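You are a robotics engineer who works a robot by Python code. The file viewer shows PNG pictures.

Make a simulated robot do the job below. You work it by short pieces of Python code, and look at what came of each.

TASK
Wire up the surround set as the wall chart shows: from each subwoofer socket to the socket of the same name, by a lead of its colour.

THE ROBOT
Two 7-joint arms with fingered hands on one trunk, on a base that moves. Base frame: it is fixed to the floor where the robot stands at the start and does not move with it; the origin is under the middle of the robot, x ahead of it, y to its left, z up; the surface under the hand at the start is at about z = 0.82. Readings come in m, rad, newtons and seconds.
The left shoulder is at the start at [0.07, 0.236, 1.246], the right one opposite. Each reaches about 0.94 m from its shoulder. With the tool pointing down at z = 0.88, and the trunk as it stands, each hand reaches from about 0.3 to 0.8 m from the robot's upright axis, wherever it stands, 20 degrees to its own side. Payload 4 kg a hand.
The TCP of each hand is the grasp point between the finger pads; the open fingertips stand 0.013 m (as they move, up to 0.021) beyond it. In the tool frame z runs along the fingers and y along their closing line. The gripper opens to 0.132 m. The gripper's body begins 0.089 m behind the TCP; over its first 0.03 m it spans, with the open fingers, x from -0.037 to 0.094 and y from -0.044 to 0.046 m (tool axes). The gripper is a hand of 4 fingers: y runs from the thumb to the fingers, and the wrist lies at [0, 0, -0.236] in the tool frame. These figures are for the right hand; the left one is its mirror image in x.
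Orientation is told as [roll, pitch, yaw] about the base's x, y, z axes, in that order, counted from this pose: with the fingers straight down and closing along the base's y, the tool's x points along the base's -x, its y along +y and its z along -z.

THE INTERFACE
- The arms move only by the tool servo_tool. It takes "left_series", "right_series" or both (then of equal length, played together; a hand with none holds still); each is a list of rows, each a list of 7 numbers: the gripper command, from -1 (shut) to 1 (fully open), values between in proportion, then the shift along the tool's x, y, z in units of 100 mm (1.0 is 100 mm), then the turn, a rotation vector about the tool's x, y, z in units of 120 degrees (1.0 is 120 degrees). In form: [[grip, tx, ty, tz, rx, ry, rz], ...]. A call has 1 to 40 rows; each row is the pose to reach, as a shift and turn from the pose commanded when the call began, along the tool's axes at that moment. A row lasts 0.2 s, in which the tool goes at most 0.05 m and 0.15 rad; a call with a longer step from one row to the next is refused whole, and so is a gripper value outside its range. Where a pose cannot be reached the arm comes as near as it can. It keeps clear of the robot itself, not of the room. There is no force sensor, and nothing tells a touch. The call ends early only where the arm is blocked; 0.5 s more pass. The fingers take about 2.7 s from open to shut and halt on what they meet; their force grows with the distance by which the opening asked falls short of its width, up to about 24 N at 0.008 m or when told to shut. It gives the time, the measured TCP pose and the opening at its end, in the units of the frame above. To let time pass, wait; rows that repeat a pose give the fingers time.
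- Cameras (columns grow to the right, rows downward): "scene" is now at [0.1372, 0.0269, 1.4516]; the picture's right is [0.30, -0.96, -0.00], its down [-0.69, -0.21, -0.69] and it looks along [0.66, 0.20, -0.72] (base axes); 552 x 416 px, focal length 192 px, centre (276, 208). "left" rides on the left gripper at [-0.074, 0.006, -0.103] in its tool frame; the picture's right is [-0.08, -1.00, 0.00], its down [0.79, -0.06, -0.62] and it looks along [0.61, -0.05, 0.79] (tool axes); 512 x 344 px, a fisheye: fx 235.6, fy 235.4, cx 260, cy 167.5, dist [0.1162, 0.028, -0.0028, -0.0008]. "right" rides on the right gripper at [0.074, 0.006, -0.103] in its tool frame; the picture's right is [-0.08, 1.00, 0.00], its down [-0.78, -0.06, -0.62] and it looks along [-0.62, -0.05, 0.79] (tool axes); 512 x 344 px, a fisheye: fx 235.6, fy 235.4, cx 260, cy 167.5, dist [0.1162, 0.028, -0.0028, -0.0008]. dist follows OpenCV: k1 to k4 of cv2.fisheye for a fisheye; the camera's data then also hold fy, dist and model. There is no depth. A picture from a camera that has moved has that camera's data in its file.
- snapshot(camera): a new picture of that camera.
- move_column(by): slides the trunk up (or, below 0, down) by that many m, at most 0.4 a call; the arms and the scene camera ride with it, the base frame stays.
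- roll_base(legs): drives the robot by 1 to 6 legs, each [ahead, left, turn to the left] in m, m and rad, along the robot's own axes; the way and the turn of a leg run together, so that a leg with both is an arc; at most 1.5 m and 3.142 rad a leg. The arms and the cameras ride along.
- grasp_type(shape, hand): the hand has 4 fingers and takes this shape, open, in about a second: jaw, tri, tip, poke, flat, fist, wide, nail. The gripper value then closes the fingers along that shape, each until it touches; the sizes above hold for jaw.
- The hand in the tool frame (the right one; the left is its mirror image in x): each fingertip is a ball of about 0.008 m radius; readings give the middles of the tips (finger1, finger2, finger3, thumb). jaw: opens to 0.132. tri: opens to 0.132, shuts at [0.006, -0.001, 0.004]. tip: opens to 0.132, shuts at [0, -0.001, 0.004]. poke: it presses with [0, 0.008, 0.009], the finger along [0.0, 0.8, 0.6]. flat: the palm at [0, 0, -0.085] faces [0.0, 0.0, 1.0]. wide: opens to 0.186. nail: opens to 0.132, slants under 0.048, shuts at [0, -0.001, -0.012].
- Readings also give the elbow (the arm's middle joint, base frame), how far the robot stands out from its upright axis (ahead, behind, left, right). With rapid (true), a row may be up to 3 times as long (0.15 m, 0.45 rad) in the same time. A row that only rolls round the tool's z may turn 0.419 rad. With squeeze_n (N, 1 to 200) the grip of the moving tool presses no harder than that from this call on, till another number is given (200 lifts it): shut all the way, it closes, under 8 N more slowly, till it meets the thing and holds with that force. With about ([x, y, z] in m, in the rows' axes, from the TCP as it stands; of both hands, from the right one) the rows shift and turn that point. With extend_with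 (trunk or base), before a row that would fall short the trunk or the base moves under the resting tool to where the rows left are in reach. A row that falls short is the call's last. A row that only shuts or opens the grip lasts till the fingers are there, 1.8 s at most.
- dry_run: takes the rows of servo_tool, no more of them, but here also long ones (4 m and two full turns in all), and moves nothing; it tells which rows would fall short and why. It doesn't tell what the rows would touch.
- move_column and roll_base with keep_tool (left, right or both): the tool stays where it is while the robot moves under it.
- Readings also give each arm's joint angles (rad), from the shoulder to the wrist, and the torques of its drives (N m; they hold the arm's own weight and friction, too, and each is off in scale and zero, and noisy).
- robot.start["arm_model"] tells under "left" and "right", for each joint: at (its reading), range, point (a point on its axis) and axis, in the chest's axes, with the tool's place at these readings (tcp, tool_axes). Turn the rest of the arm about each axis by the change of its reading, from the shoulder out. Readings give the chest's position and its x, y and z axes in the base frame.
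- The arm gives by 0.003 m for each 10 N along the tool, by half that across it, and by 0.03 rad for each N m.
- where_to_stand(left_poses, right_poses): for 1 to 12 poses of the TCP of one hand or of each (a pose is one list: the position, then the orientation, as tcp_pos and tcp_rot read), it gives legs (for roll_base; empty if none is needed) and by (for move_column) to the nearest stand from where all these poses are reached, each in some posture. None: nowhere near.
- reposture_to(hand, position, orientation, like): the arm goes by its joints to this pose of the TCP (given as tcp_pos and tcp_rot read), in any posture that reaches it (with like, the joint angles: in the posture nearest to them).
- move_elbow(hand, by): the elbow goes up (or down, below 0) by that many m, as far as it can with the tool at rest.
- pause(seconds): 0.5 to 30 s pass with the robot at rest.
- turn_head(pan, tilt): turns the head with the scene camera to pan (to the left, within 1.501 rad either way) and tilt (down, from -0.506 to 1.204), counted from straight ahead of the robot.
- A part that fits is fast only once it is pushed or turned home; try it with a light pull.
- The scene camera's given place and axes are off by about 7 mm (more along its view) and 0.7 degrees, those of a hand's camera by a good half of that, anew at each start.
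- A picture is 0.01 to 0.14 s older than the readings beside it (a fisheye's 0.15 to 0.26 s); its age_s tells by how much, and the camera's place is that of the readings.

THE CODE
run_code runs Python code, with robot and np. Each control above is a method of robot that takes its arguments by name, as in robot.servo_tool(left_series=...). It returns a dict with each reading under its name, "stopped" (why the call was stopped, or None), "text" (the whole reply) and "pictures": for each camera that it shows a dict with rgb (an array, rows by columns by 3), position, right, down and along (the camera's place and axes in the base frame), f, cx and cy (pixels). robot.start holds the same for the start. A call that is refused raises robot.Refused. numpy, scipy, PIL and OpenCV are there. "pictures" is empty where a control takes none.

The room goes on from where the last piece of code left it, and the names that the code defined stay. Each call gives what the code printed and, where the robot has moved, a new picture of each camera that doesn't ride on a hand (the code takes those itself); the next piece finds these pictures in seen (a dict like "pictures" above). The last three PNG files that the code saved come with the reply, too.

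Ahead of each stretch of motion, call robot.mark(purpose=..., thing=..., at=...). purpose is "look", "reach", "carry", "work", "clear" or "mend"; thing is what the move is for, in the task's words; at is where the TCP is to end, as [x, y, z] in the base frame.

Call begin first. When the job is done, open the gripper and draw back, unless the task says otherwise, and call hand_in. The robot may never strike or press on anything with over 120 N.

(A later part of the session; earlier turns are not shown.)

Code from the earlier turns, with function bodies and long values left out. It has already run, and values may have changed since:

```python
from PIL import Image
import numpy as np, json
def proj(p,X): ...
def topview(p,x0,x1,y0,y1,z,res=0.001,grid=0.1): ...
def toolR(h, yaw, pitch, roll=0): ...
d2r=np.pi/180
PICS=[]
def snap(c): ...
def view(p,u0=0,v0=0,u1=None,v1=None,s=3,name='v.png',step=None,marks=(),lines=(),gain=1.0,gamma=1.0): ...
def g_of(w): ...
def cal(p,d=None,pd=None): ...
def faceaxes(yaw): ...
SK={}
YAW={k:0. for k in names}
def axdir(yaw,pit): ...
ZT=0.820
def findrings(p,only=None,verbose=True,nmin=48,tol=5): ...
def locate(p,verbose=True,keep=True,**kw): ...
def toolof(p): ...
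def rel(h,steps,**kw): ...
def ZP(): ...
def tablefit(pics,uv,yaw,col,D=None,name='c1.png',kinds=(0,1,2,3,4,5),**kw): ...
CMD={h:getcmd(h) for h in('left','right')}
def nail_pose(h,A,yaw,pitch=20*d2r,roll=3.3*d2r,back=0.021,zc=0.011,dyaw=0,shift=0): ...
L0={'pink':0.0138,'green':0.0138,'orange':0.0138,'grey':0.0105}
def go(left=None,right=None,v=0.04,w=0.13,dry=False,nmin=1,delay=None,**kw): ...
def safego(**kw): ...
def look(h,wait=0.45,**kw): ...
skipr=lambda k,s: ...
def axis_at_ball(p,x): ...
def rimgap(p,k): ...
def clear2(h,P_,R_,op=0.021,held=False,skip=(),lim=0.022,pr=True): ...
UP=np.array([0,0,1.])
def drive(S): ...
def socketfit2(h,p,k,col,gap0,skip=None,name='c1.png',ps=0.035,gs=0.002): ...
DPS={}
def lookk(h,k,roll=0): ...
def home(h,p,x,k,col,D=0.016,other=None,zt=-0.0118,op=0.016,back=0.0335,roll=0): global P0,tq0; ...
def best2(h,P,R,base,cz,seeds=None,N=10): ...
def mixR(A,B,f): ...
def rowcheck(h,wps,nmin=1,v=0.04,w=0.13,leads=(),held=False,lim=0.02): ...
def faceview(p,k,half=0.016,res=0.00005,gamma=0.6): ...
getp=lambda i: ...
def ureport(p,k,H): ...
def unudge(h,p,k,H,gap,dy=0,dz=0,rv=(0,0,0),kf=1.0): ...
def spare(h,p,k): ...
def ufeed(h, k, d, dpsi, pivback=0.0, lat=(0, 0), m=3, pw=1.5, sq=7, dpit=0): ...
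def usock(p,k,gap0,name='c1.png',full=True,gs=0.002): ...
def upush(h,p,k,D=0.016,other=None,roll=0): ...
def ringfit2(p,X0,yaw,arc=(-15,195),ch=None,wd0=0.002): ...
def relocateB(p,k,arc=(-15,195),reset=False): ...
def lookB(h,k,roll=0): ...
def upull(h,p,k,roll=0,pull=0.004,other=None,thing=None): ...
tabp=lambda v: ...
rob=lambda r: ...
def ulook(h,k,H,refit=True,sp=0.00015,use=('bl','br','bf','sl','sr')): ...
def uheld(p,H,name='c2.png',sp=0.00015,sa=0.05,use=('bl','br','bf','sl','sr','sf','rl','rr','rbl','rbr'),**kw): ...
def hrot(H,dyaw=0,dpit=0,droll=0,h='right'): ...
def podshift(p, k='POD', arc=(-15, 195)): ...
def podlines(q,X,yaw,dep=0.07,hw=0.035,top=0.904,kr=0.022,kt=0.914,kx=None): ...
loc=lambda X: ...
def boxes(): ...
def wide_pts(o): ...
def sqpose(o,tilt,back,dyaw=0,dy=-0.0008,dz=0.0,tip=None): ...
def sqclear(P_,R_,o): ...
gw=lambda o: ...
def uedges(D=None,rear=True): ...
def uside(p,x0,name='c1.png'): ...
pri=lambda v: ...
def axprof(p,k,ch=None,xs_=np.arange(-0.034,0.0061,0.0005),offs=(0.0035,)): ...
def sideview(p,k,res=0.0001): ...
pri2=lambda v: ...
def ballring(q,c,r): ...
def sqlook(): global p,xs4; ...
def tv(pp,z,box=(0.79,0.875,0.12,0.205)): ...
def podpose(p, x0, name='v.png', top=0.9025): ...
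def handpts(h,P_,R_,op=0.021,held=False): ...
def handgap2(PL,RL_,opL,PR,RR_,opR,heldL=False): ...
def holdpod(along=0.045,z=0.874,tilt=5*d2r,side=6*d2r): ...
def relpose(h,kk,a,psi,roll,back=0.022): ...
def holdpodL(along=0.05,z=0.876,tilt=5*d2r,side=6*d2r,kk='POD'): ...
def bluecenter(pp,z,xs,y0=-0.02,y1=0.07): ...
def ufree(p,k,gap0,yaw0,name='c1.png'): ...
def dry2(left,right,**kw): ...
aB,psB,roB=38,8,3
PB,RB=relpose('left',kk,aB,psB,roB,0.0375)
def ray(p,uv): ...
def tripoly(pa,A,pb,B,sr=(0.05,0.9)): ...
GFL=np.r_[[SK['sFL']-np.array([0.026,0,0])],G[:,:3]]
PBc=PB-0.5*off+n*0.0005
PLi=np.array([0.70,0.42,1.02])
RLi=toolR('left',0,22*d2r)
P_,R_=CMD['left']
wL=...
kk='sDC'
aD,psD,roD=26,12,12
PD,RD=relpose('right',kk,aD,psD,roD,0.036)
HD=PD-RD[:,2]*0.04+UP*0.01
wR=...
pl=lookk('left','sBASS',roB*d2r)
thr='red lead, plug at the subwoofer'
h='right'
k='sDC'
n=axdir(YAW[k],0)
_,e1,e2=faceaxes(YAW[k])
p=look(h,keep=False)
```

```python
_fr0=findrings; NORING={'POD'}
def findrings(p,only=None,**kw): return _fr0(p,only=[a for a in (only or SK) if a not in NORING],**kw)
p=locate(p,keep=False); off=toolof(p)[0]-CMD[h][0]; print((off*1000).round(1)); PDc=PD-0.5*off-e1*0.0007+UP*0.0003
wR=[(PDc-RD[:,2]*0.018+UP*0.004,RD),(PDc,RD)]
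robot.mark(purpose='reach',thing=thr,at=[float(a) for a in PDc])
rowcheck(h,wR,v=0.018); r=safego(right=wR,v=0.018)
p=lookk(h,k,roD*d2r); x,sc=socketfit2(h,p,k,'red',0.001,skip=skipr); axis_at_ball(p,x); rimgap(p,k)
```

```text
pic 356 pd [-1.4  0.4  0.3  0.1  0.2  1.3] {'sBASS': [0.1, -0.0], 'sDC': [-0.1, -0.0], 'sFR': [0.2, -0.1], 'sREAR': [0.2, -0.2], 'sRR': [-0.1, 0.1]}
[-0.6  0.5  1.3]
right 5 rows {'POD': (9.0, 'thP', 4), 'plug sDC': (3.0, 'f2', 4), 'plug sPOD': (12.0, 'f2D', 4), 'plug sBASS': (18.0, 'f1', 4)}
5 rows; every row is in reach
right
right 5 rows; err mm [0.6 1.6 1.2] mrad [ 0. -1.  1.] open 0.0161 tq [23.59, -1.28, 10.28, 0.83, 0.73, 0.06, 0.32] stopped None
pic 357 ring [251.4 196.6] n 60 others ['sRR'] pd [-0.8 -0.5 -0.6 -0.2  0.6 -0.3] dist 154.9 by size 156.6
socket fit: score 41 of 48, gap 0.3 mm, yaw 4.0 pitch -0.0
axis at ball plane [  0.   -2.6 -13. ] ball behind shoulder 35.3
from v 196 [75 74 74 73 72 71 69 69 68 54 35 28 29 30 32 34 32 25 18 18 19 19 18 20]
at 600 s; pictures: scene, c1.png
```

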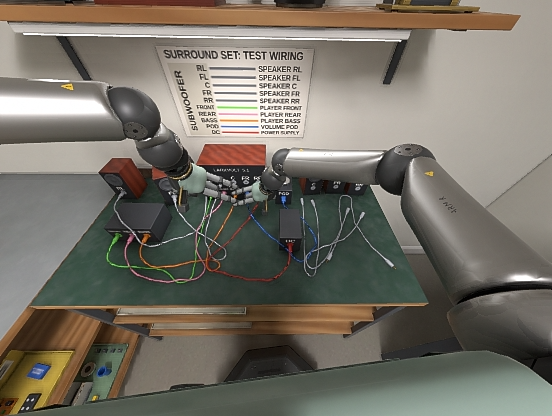

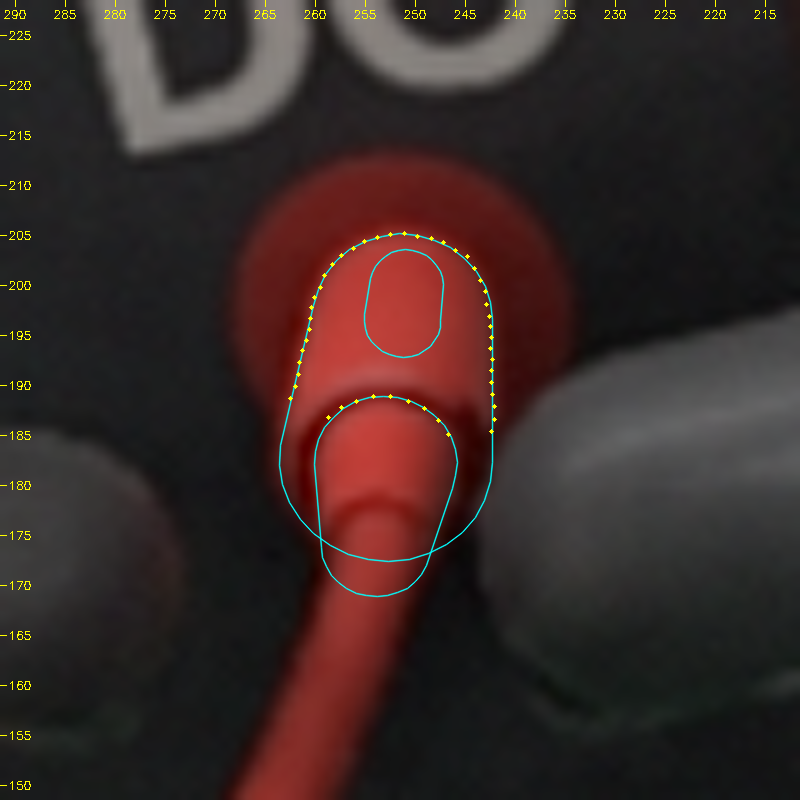

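```python
robot.mark(purpose='work',thing=thr,at=[float(a) for a in PDc+n*0.004])
x_=x.copy(); x_[3]-=1.5*d2r
p,ok=home(h,p,x_,k,'red',D=0.0135,op=0.016,back=0.0345,roll=roD*d2r); print(ok); spare(h,p,k)
```

```text
axis at ball plane [  0.   -1.7 -12.8] ball behind shoulder 35.3
shift [ 0.7 -0.8  0.4]
right 2 rows; err mm [0.9 1.1 0.8] mrad [ 0. -1.  1.] open 0.0015 tq [23.45, -1.5, 10.87, 0.91, 0.82, 0.18, 0.26] stopped None
pic 358 ring [252.7 194.9] n 54 others ['sBASS', 'sRR'] pd [-0.8 -0.  -0.6 -0.1  0.6  0.3] dist 155.0 by size 156.7
socket fit: score 33 of 40, gap -0.8 mm, yaw 3.2 pitch -0.5
axis at ball plane [  0.   -1.  -11.6] ball behind shoulder 36.3
back to axis [-0.   0.5 -0.2]
right 6 rows; err mm [-10.    2.   -1.9] open 0.0024 stopped None
force on world N [19.2 -0.2  0.7] res [ 0.13 -0.81  0.17 -0.73 -0.03  0.03 -0.09]
pic 359 ring [251.7 197.4] n 55 others ['sRR'] pd [-1.   0.   0.  -0.   0.1  0.2] dist 151.5 by size 153.4
socket fit: score 32 of 40, gap -1.0 mm, yaw 1.0 pitch 0.4
axis at ball plane [  0.   -0.4 -13.3] ball behind shoulder 33.7
from v 197 [75 75 75 76 76 75 75 77 75 57 36 28 30 31 33 34 35 28 21 20 20 20 19 18]
travel [ 2.6  1.4 -2.2] ball from face 32.7
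True
spare tips [[23.4, 77.8, 4.0], [-22.4, 79.8, 2.6]] front gap mm [54.9 15.6] world [[0.809, 0.339, 0.854], [0.848, 0.345, 0.877]]
at 603 s; pictures: scene, v.png, c1.png
```

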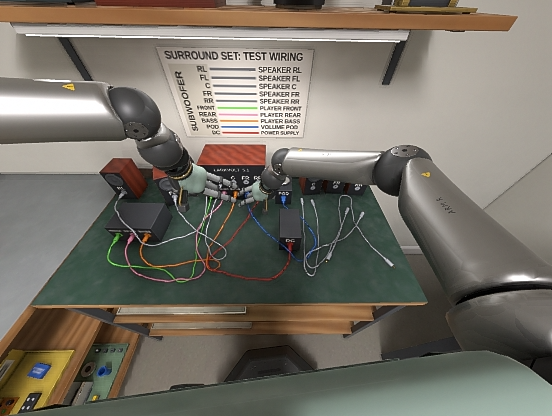

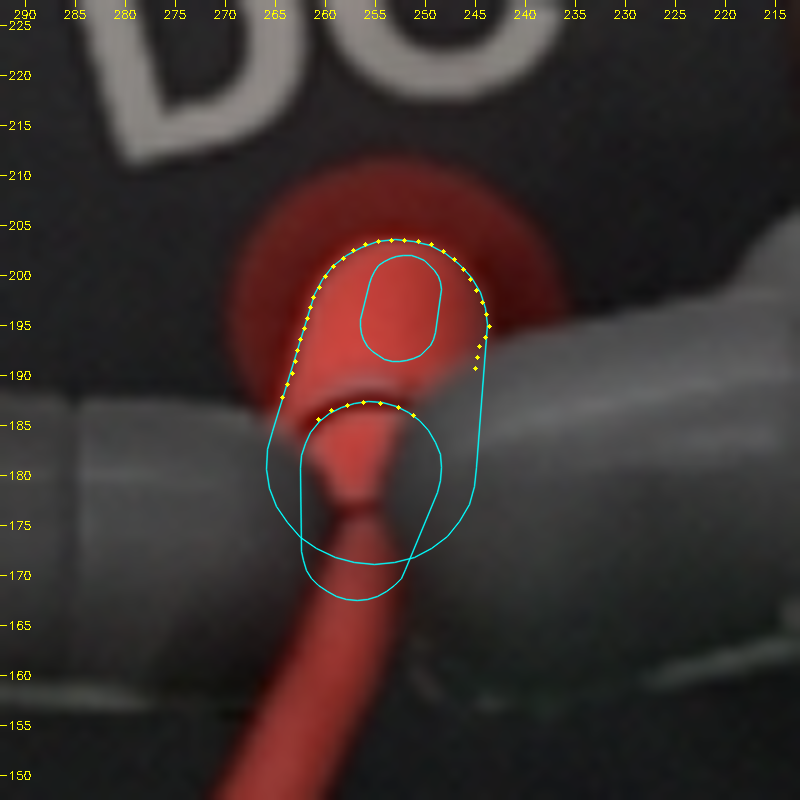

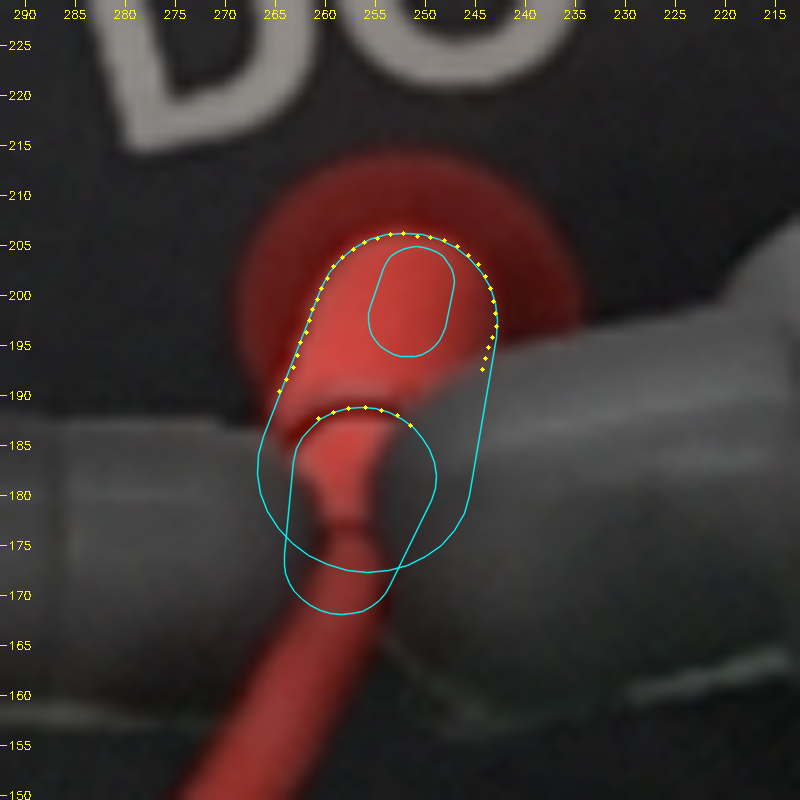

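```python
PRi=np.array([0.655,0.17,1.04]); RRi=toolR('right',12*d2r,5*d2r)
robot.mark(purpose='clear',thing=thr,at=[float(a) for a in PRi])
r=rel('right',[(-1,-n*0.006),(g_of(0.016),-n*0.0115),(g_of(0.016),-n*0.013)])
P_,R_=CMD['right']
wR=[(P_-R_[:,2]*0.02+UP*0.006,R_),(P_+np.array([-0.04,-0.02,0.07]),mixR(R_,RRi,0.25),g_of(0.02)),(PRi,RRi)]
rowcheck('right',wR); print(handgap2(*CMD['left'],0.02,PRi,RRi,0.02))
r=safego(right=wR)
p=look('right',keep=False); view(p,0,0,512,344,2.2,'c1.png',gamma=0.7)
```

```text
right 3 rows; err mm [0.6 0.7 2.1] mrad [ 2. -3.  1.] open 0.0148 tq [23.17, -1.16, 10.01, 0.7, 0.66, 0.23, 0.21] stopped None
right 9 rows {'plug sDC': (7.0, 'f2', 0), 'POD': (11.0, 'thP', 0)}
(0.04, 'f1', 'f3')
9 rows; every row is in reach
right
right 9 rows; err mm [ 0.  -2.4 -1.9] mrad [ 3. -2.  4.] open 0.0192 tq [18.1, -1.55, 9.0, -2.42, -0.27, 0.36, 0.22] stopped None
pic 360 pd [-0.3  0.6  0.5 -0.9 -0.8  3.2] {'FR': [-0.1, 0.2], 'RR': [-0.1, 0.1], 'sC': [0.1, 0.1], 'sDC': [-0.0, -0.1], 'sFR': [0.1, -0.0], 'sRR': [0.0, -0.2]}
at 607 s; pictures: scene, c1.png
```

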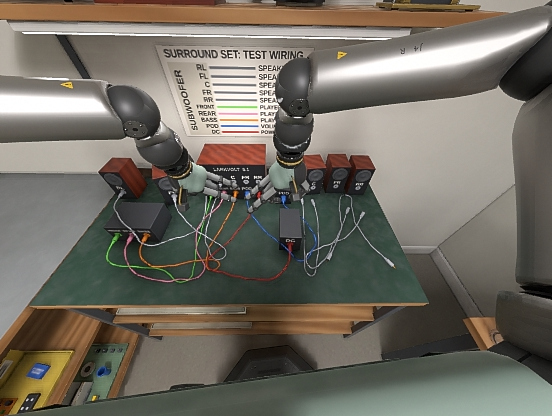

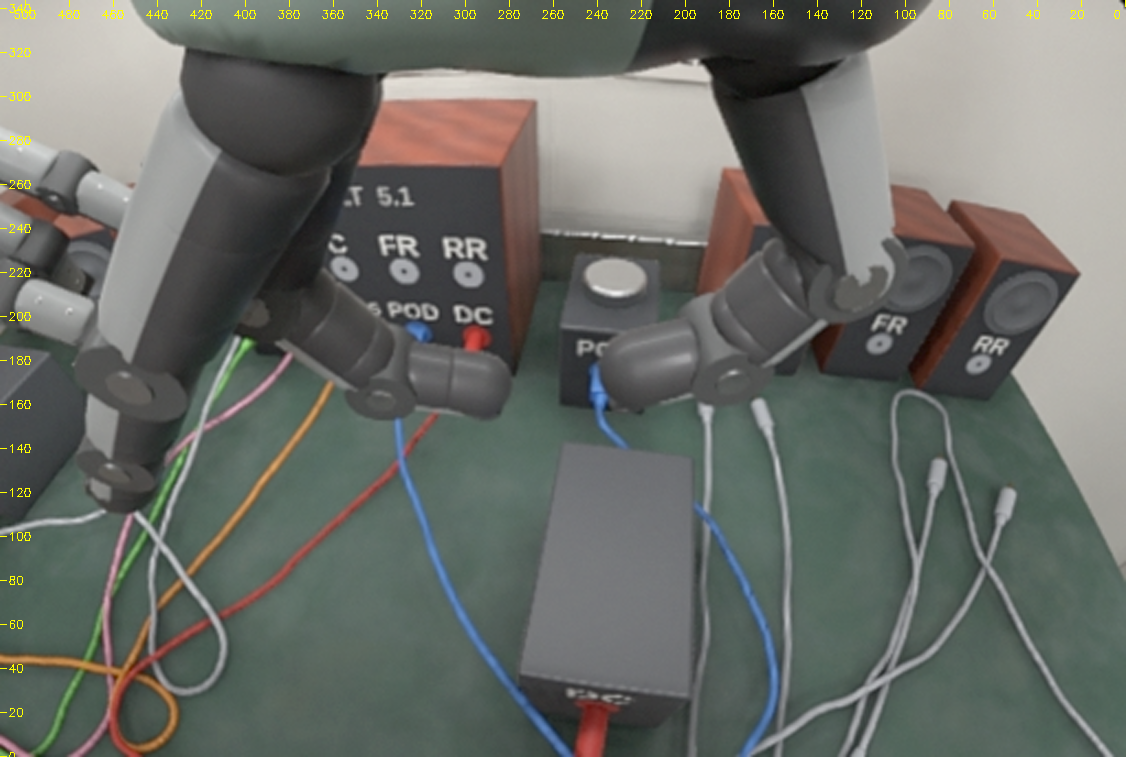

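```python
def gam(im,g=0.65): return np.clip(255*(im/255.)**g,0,255).astype(np.uint8)
a=topview(cal(PICS[350]),0.86,1.05,-0.25,0.15,ZT,0.0004,0.02); b=topview(cal(PICS[350]),0.86,1.05,-0.25,0.15,0.97,0.0004,0.02)
Image.fromarray(gam(np.concatenate([a,b],0))).save('c1.png')
ps=snap('scene'); view(ps,270,180,410,290,8,'c2.png',gamma=0.7)
Image.fromarray(gam(topview(cal(p),0.50,0.95,-0.27,0.2,ZT+0.003,0.00045,0.05))).save('c3.png')
print({a:(SK[a].round(4).tolist(),round(YAW[a]/d2r,1)) for a in('C','FR','RR')})
```

```text
{'C': ([0.9061, 0.0235, 0.8642], 6.8), 'FR': ([0.9155, -0.0802, 0.8642], 0.0), 'RR': ([0.9045, -0.1767, 0.8642], 0.0)}
at 607 s; pictures: c1.png, c2.png, c3.png
```

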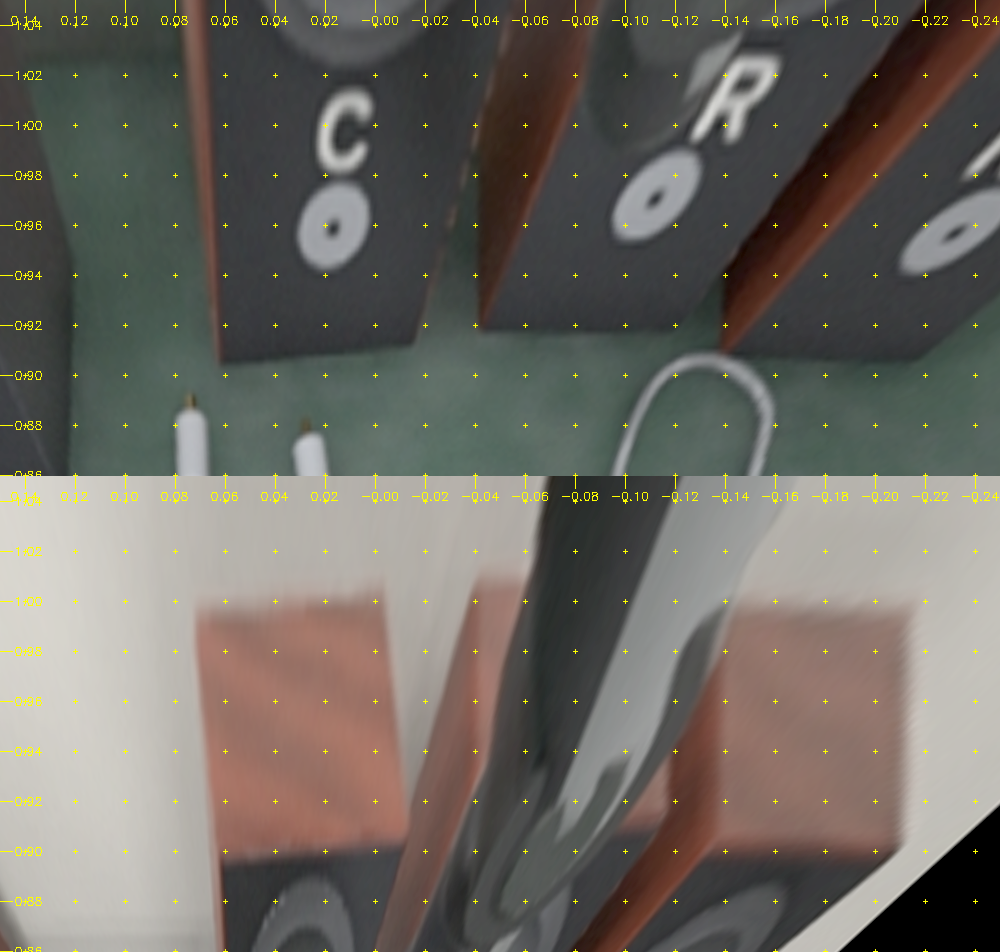

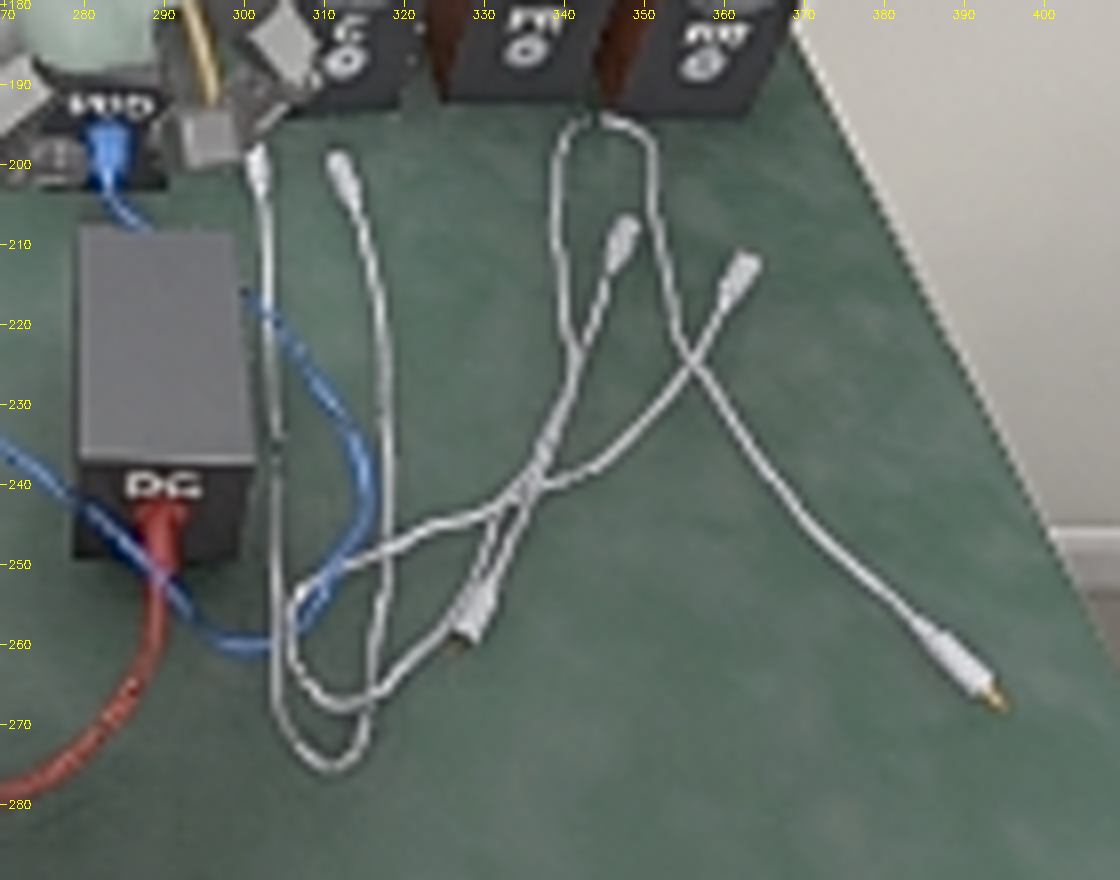

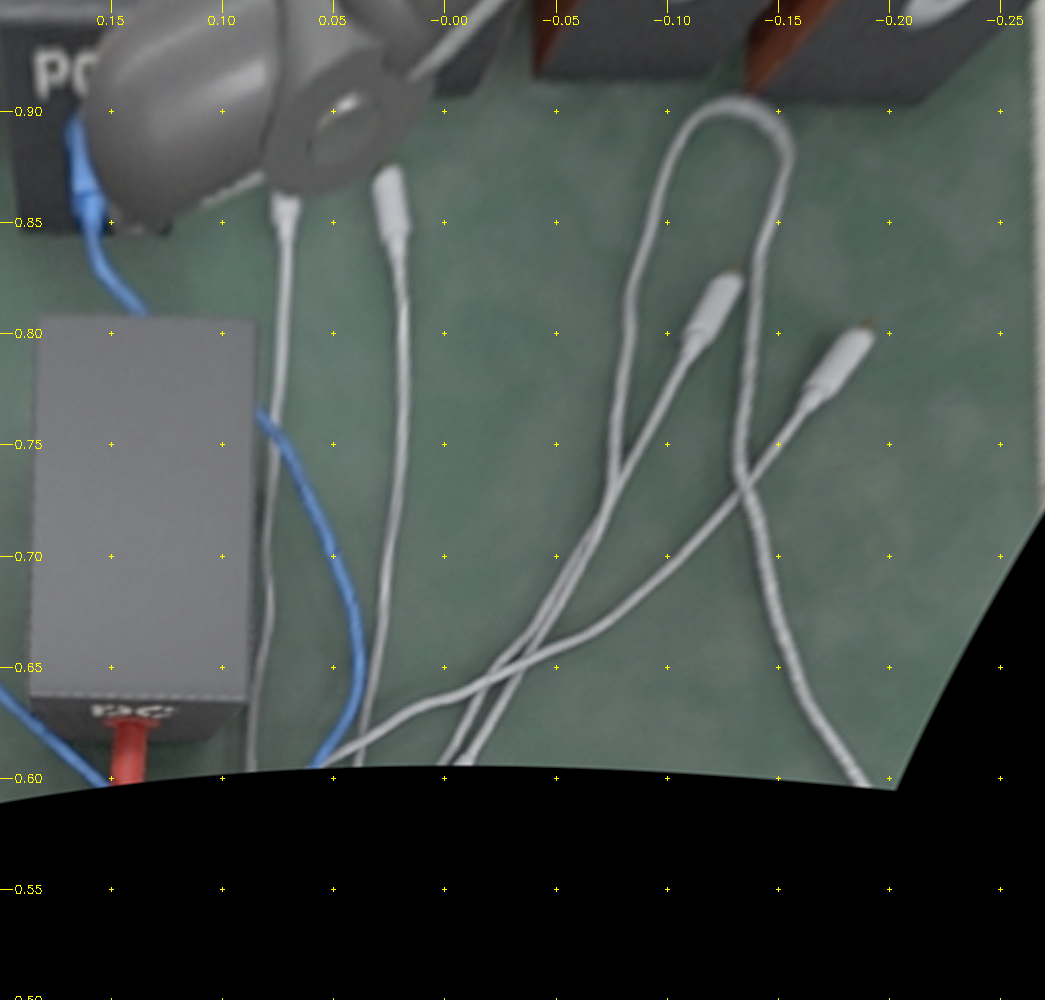

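```python
YAW['C']=6.0*d2r; YAW['FR']=0.0; YAW['RR']=-0.5*d2r
def pk(h,A,yaw,pitch=14,dyaw=0): return nail_pose(h,np.array([A[0],A[1],ZT]),yaw*d2r,pitch*d2r,3.7*d2r,0.0225,0.0107,dyaw*d2r)
T={'L g3l':('left',)+pk('left',(0.877,0.073),0,20,12),'L g3r':('left',)+pk('left',(0.867,0.026),8),'L C':('left',)+relpose('left','C',18,5,3,0.018),
   'L sC':('left',)+relpose('left','sC',20,5,-5,0.018),'L sRR':('left',)+relpose('left','sRR',20,5,0,0.018),
   'L g4l':('left',)+pk('left',(0.822,-0.127),-28),'L g5l':('left',)+pk('left',(0.575,0.002),155),
   'R g4r':('right',)+pk('right',(0.795,-0.186),-37),'R g5r':('right',)+pk('right',(0.545,-0.232),-140),'R g5l':('right',)+pk('right',(0.575,0.002),155),
   'R FR':('right',)+relpose('right','FR',20,5,12,0.008),'R RR':('right',)+relpose('right','RR',20,5,12,0.0)}
for base,cz in(((0.138,0.0,-0.1),1.235),((0.138,0.05,-0.1),1.235),((0.138,0.0,-0.03),1.235)):
    print(base,cz)
    for nm,(h_,P_,R_) in T.items():
        b=best2(h_,P_,R_,base,cz); print('   ',nm,b[:3])
```

```text
(0.138, 0.0, -0.1) 1.235
    L g3l ('ok', 0.4, [1.47, 0.33, -1.82, 1.12, -1.07, -0.25, 1.11])
    L g3r ('ok', 0.38, [1.5, 0.17, -1.89, 0.96, -1.09, -0.05, 1.07])
    L C ('ok', 0.39, [1.52, 0.13, -1.85, 0.81, -1.08, -0.04, 0.85])
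    L sC ('ok', 0.36, [1.69, 0.89, -1.87, 1.29, -1.11, -0.08, 0.41])
    L sRR ('ok', 0.38, [1.69, 0.78, -1.87, 1.36, -1.09, -0.07, 0.61])
    L g4l ('ok', 0.35, [1.45, -0.06, -1.79, 0.8, -1.09, 0.0, 0.5])
    L g5l ('ok', 0.31, [1.72, 0.05, -2.16, 1.53, -1.16, 0.37, -2.02])
    R g4r ('ok', 0.34, [1.57, 0.23, -1.97, 1.22, -1.13, -0.11, 1.57])
    R g5r ('ok', 0.29, [1.78, 0.33, -2.24, 1.82, -1.18, 0.15, -2.51])
    R g5l ('ok', 0.35, [1.64, -0.02, -2.06, 1.39, -1.12, 0.41, -1.37])
    R FR ('ok', 0.3, [1.48, -0.11, -1.98, 0.44, -0.87, 0.32, 0.6])
    R RR ('ok', 0.52, [1.46, 0.13, -1.77, 0.57, -0.95, 0.19, 0.39])
(0.138, 0.05, -0.1) 1.235
    L g3l ('ok', 0.39, [1.48, 0.19, -1.84, 1.01, -1.08, -0.22, 1.15])
    L g3r ('ok', 0.36, [1.48, 0.02, -1.88, 0.79, -1.11, -0.02, 1.07])
    L C ('ok', 0.36, [1.07, -0.04, -0.49, 0.67, -1.0, -1.2, -0.07])
    L sC ('ok', 0.35, [1.7, 0.82, -1.9, 1.34, -1.12, -0.1, 0.53])
    L sRR ('ok', 0.38, [1.7, 0.68, -1.9, 1.37, -1.09, -0.08, 0.71])
    L g4l ('ok', 0.15, [1.06, -0.25, -0.56, 0.54, -1.02, -1.1, -0.4])
    L g5l ('ok', 0.3, [1.7, -0.09, -2.15, 1.39, -1.17, 0.43, -2.02])
    R g4r ('ok', 0.35, [1.56, 0.34, -1.95, 1.26, -1.12, -0.13, 1.49])
    R g5r ('ok', 0.27, [1.79, 0.45, -2.26, 1.84, -1.19, 0.11, -2.61])
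    R g5l ('ok', 0.36, [1.66, 0.1, -2.07, 1.49, -1.11, 0.38, -1.41])
    R FR ('ok', 0.42, [1.47, 0.01, -1.85, 0.5, -0.92, 0.25, 0.47])
    R RR ('ok', 0.52, [1.47, 0.2, -1.78, 0.56, -0.95, 0.24, 0.33])
(0.138, 0.0, -0.03) 1.235
    L g3l ('ok', 0.4, [1.46, 0.21, -1.8, 1.0, -1.07, -0.23, 1.05])
    L g3r ('ok', 0.37, [1.48, 0.04, -1.87, 0.81, -1.1, -0.02, 0.99])
    L C ('ok', 0.38, [1.5, -0.03, -1.83, 0.61, -1.09, -0.01, 0.74])
    L sC ('ok', 0.37, [1.68, 0.76, -1.88, 1.21, -1.1, -0.05, 0.39])
    L sRR ('ok', 0.39, [1.68, 0.66, -1.87, 1.28, -1.08, -0.04, 0.59])
    L g4l ('ok', 0.2, [1.43, -0.2, -1.81, 0.62, -1.09, 0.05, 0.42])
    L g5l ('ok', 0.3, [1.71, -0.05, -2.16, 1.45, -1.16, 0.4, -2.07])
    R g4r ('ok', 0.34, [1.58, 0.34, -1.98, 1.32, -1.13, -0.14, 1.62])
    R g5r ('ok', 0.28, [1.78, 0.43, -2.24, 1.89, -1.19, 0.11, -2.48])
    R g5l ('ok', 0.36, [1.64, 0.08, -2.05, 1.48, -1.11, 0.37, -1.33])
    R FR ('ok', 0.49, [1.45, 0.08, -1.7, 0.61, -0.97, 0.07, 0.48])
    R RR ('ok', 0.51, [1.46, 0.3, -1.72, 0.77, -0.95, 0.1, 0.44])
at 607 s; pictures: none, as the robot has not moved
```

```python
Xc=np.array([[0.615,0.035,ZT],[0.54,0.04,ZT],[0.65,-0.03,ZT],[0.57,0.08,ZT]]); cand=[]
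for pp in PICS:
    if pp['cam']=='scene': continue
    q=cal(pp); U=proj(q,Xc); ins=(U[:,0]>5)&(U[:,0]<506)&(U[:,1]>5)&(U[:,1]<300); d=np.linalg.norm(Xc[0]-q['position']); el=(q['position'][2]-ZT)/d
    if ins.sum()>=3 and d<0.5: cand.append((pp['id'],pp['cam'],round(pp['st']['time']),round(d,2),round(el,2),int(ins.sum())))
print(cand)
```

```text
[(211, 'left', 324, np.float64(0.5), np.float64(0.23), 4), (226, 'left', 348, np.float64(0.23), np.float64(0.62), 4), (227, 'left', 350, np.float64(0.23), np.float64(0.62), 4), (228, 'left', 351, np.float64(0.23), np.float64(0.62), 4), (229, 'left', 352, np.float64(0.22), np.float64(0.63), 4), (230, 'left', 353, np.float64(0.22), np.float64(0.63), 4), (231, 'right', 353, np.float64(0.25), np.float64(0.72), 3), (232, 'left', 354, np.float64(0.23), np.float64(0.62), 4), (233, 'left', 357, np.float64(0.22), np.float64(0.56), 4), (234, 'left', 358, np.float64(0.22), np.float64(0.56), 4), (235, 'left', 360, np.float64(0.22), np.float64(0.57), 4), (236, 'left', 361, np.float64(0.22), np.float64(0.57), 4), (237, 'left', 362, np.float64(0.22), np.float64(0.57), 4), (238, 'left', 363, np.float64(0.22), np.float64(0.57), 4), (282, 'right', 445, np.float64(0.31), np.float64(0.74), 4), (283, 'right', 446, np.float64(0.26), np.float64(0.45), 3), (285, 'right', 450, np.float64(0.26), np.float64(0.46), 3)]
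at 607 s; pictures: none, as the robot has not moved
```

```python
Image.fromarray(gam(topview(cal(PICS[231]),0.48,0.76,-0.12,0.16,ZT+0.003,0.0003,0.05))).save('c1.png')
Image.fromarray(gam(topview(cal(PICS[282]),0.48,0.76,-0.12,0.16,ZT+0.003,0.0003,0.05))).save('c2.png')
Image.fromarray(gam(topview(cal(PICS[324]),0.48,0.84,-0.2,0.16,ZT+0.003,0.0004,0.05))).save('v.png')
acc=np.mean([snap('scene')['rgb'].astype(float) for _ in range(6)],0); ps=dict(PICS[-1]); ps['rgb']=acc.astype(np.uint8); view(ps,290,225,350,282,18,'c3.png',gamma=0.8)
```

```text
at 607 s; pictures: c2.png, v.png, c3.png
```

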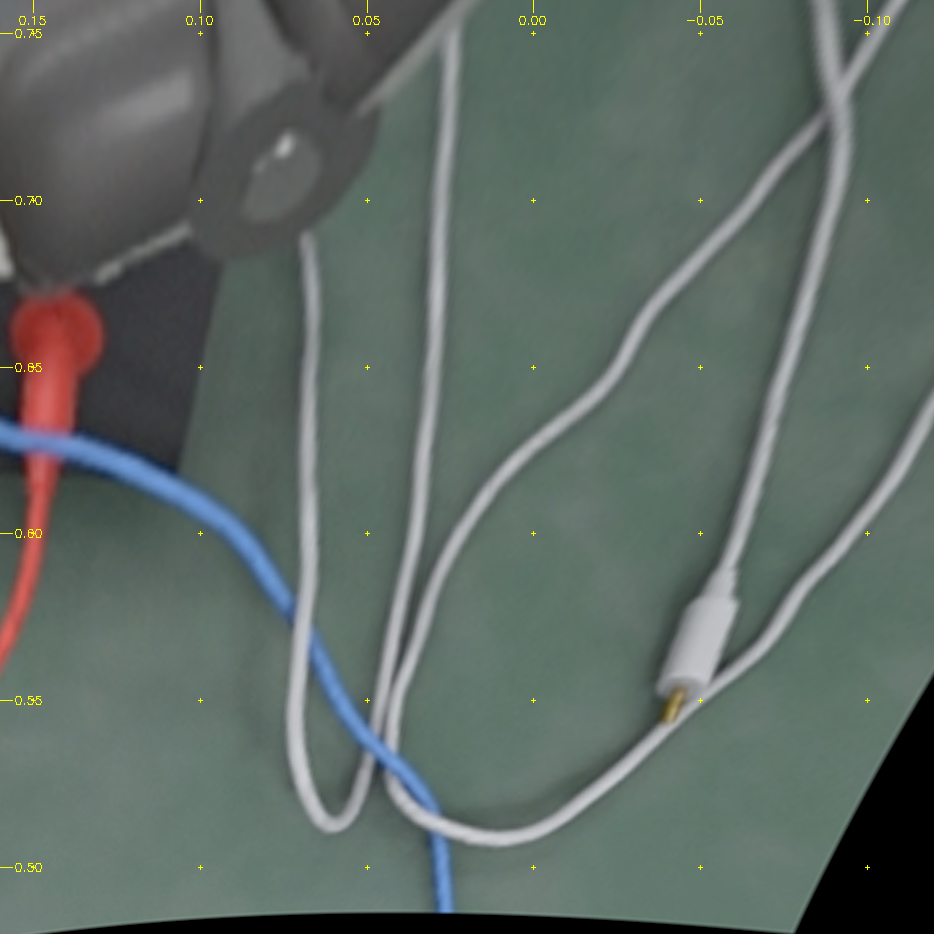

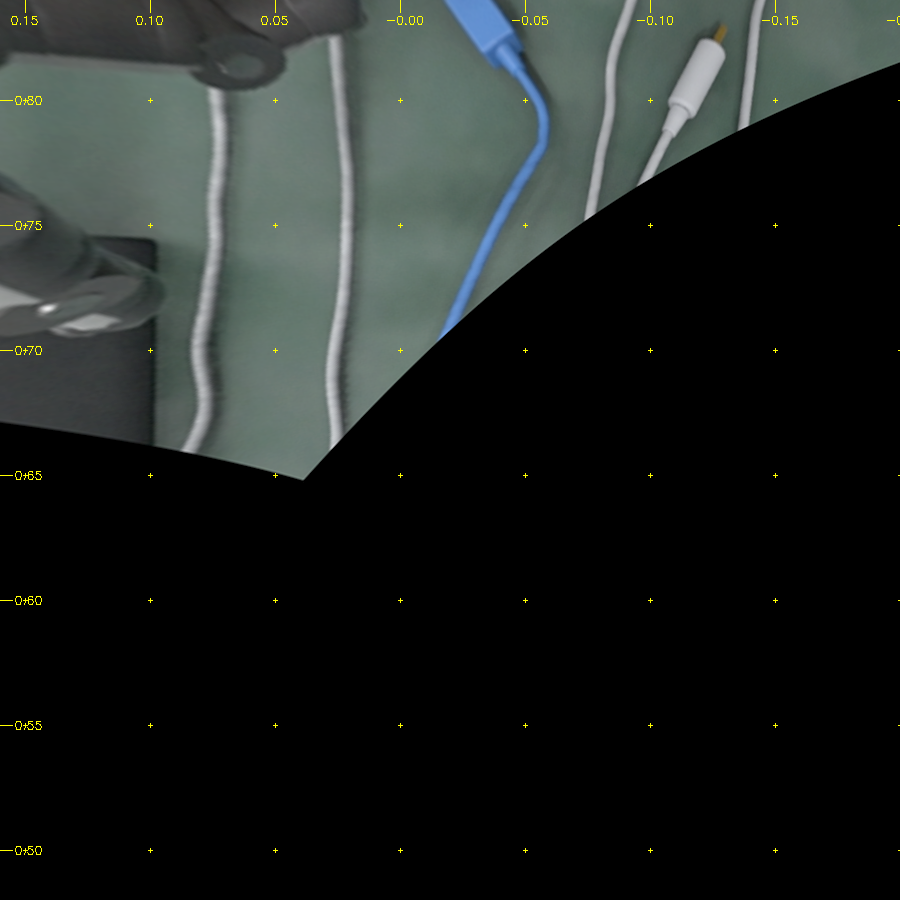

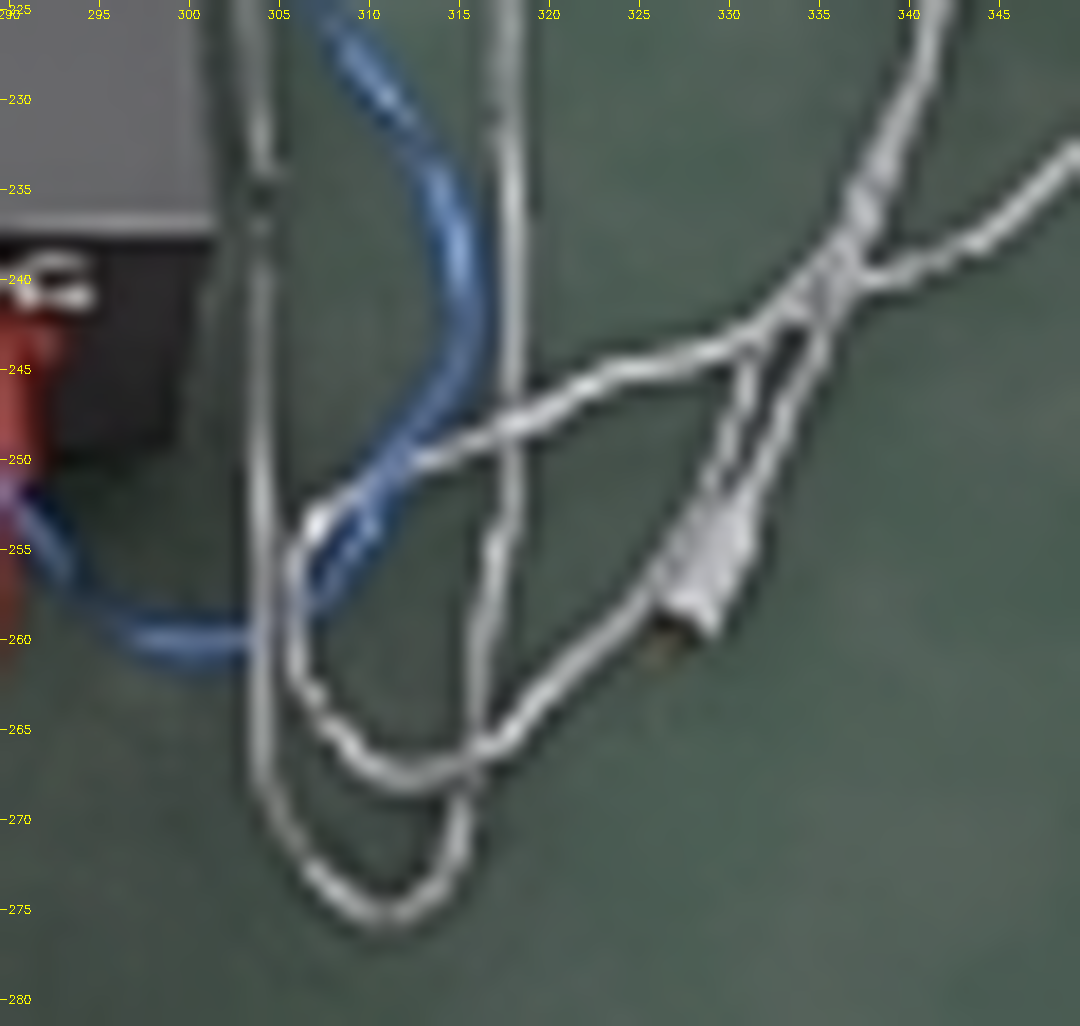

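```python
acc=np.mean([snap('right')['rgb'].astype(float) for _ in range(6)],0); p2=dict(PICS[360]); p2['rgb']=acc.astype(np.uint8)
view(p2,60,0,200,110,8,'c1.png',gamma=0.9)
```

```text
at 607 s; pictures: c1.png
```

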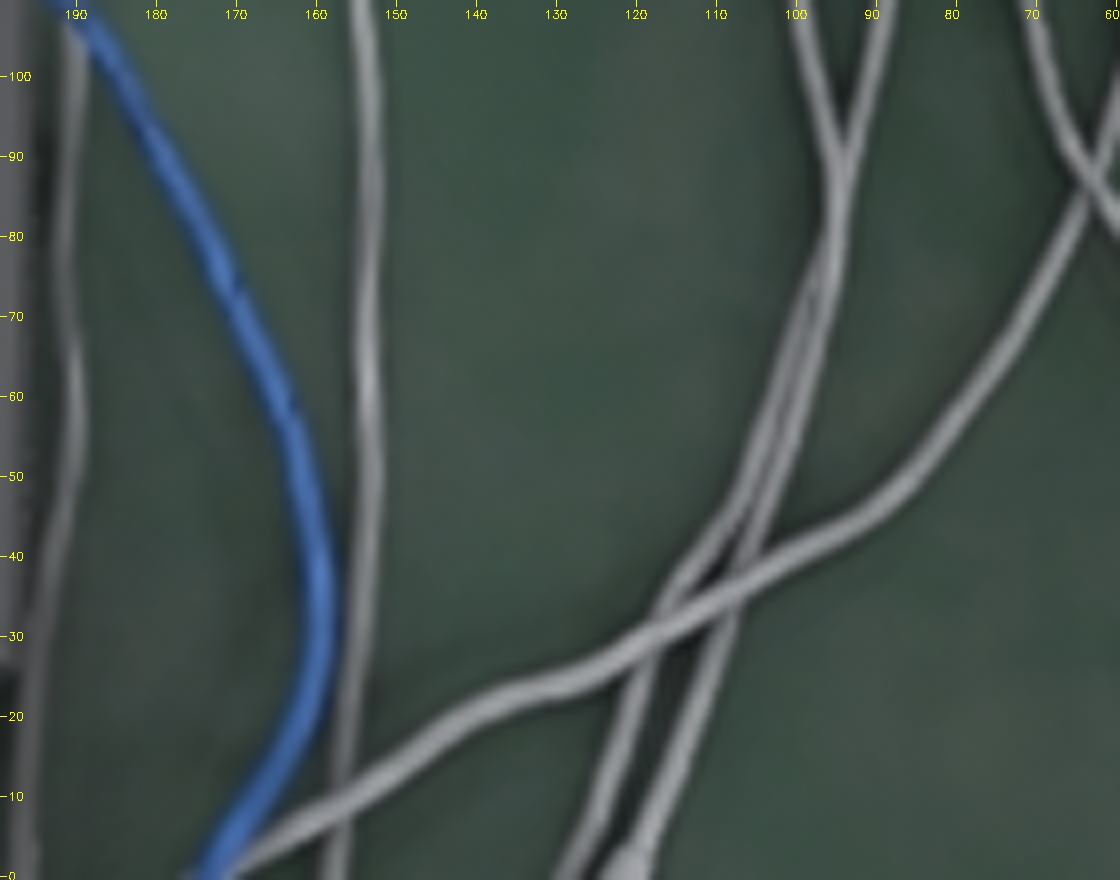

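```python
thg='grey lead for C, plug for the subwoofer'
robot.mark(purpose='reach',thing=thg,at=[0.835,0.073,0.885])
drive([0.136,0.0,-0.1])
print(L0, DPS['grey'])
pl=look('left',keep=False); view(pl,0,0,512,344,2.2,'c1.png',gamma=0.7)
p=look('right',keep=False); view(p,0,0,512,344,2.2,'c2.png',gamma=0.7)
```

```text
base [0.138, 0.0038, -0.096] stopped None t 609.0
left cmd [0.7349 0.109  1.0202] [-1.2000e-03  3.8920e-01  2.9482e+00] res 0.001 meas [0.7346, 0.1085, 1.0214] [-0.004, 0.389, 2.947] 0.7
right cmd [ 0.6424 -0.1296  1.0378] [ 0.0023 -0.0909  0.0191] res 0.0007 meas [0.642, -0.1312, 1.0378] [0.002, -0.087, 0.021] 0.7
{'pink': 0.0138, 'green': 0.0138, 'orange': 0.0138, 'grey': 0.0102, 'red': 0.008} {'R': np.float64(0.005873697506758294), 'L': np.float64(0.02579103094245592), 'r1': np.float64(0.003943091738689282), 'r2': np.float64(0.0027763523176548128), 'l1': np.float64(0.01164864163852136), 'r0': 0.0016, 'l0': 0.0102, 'r3': 0.0025}
pic 374 pd [-0.1  0.9  0.3 -0.9 -0.6  1.1] {'C': [0.1, 0.1], 'FR': [-0.0, 0.1], 'RR': [-0.1, 0.1], 'sBASS': [0.0, -0.0], 'sC': [-0.1, 0.0], 'sDC': [0.1, -0.2], 'sFL': [-0.1, 0.1], 'sFR': [0.1, -0.0], 'sFRONT': [-0.2, 0.2], 'sPOD': [0.2, -0.1], 'sREAR': [-0.1, 0.0], 'sRR': [0.2, -0.2]}
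pic 375 pd [ 0.5  2.   0.5  1.6 -2.   3.2] {'FR': [0.1, -0.0], 'RR': [0.3, 0.3]}
at 609 s; pictures: scene, c1.png, c2.png
```

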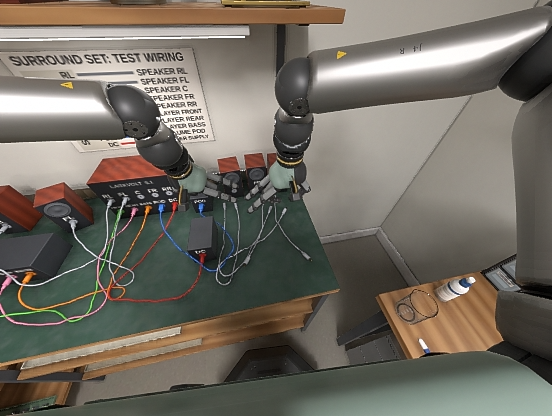

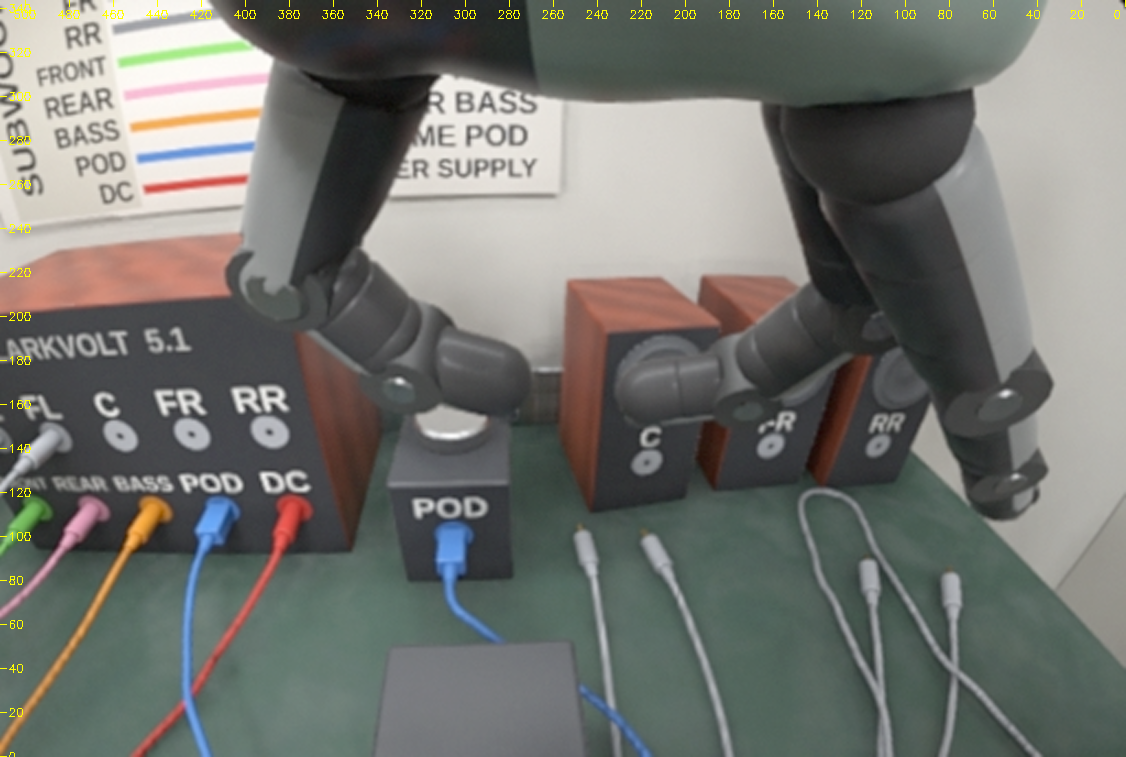

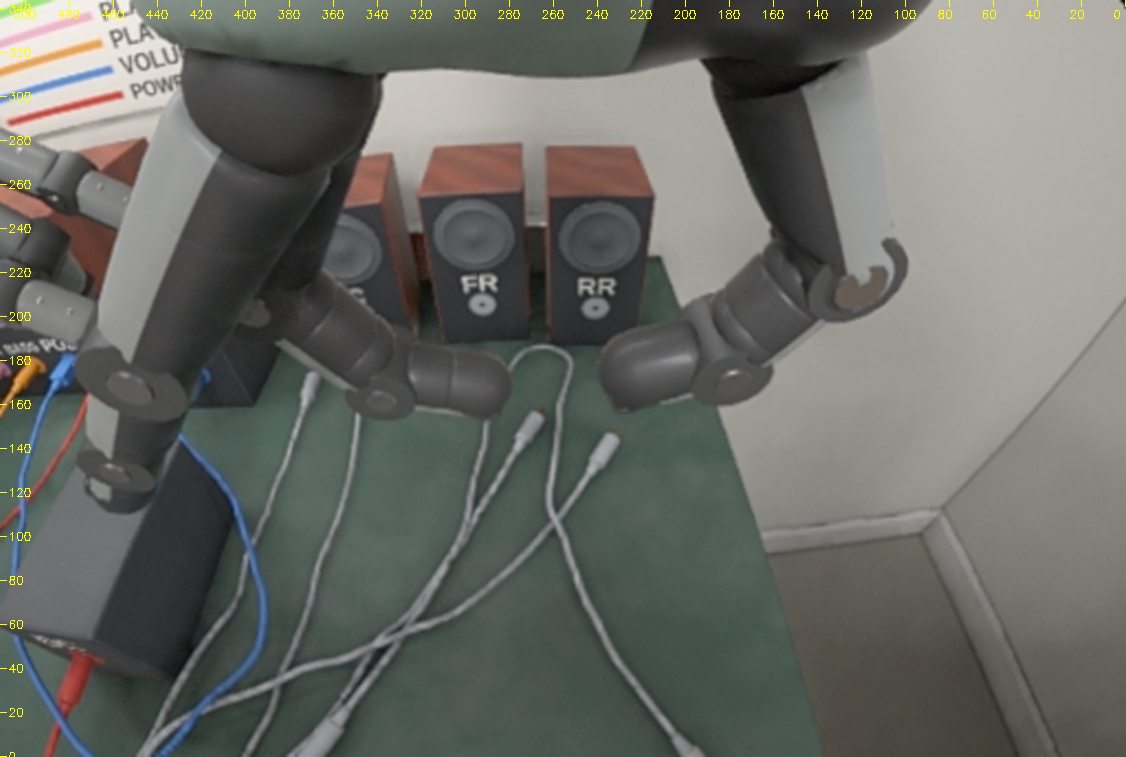

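```python
view(p,370,0,480,70,10,'c2.png',gamma=0.8)
xg=tablefit([PICS[318],pl],np.array([0.877,0.073,ZP()]),0,'grey',D=DPS['grey']); print(xg[:3].round(4),xg[3]/d2r, ZP())
xr=tablefit([PICS[318],pl],np.array([0.867,0.026,ZP()]),8*d2r,'grey',D=DPS['grey'],name='c3.png'); print(xr[:3].round(4),xr[3]/d2r)
for pit,dy,ro,bk in((14,0,3.7,0.0225),(22,1,5.5,0.0235),(26,1,6.5,0.0235),(18,8,4.5,0.0235),(18,12,4.5,0.0235)):
    pg,Rg=nail_pose('left',xg[:3],xg[3],pit*d2r,ro*d2r,bk,0.0108,dy*d2r); print(pit,dy,end=' '); clear2('left',pg,Rg,0.018)
```

```text
fit A [0.8755 0.073  0.8258] yaw 1.6 pit 0.2 {} n 146 med 0.19 out 21 sd [0.2  0.07 0.18] [0.2 0.4]
[0.8755 0.073  0.8258] 1.6375753685144026 0.825671146327859
fit A [0.8648 0.0271 0.8264] yaw 4.0 pit -2.3 {} n 129 med 0.27 out 25 sd [0.26 0.1  0.23] [0.2 0.6]
[0.8648 0.0271 0.8264] 4.0368854020069715
14 0 clear POD thP -6 | table th 0 | plug POD thP 11 | DC cam 12 | knob body-25,-30,-105 17
22 1 clear POD thDP3 -1 | table th 0 | plug POD thP 11 | DC cam 12
26 1 clear table th -1 | POD thDP3 0 | plug POD thP 11 | DC cam 12
18 8 clear table th 0 | POD thDP3 3 | C f3 13 | plug POD thP 13
18 12 clear table th 0 | C f3 6 | POD thDP3 6 | plug POD thP 15 | FR f3 19
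at 609 s; pictures: c2.png, c1.png, c3.png
```

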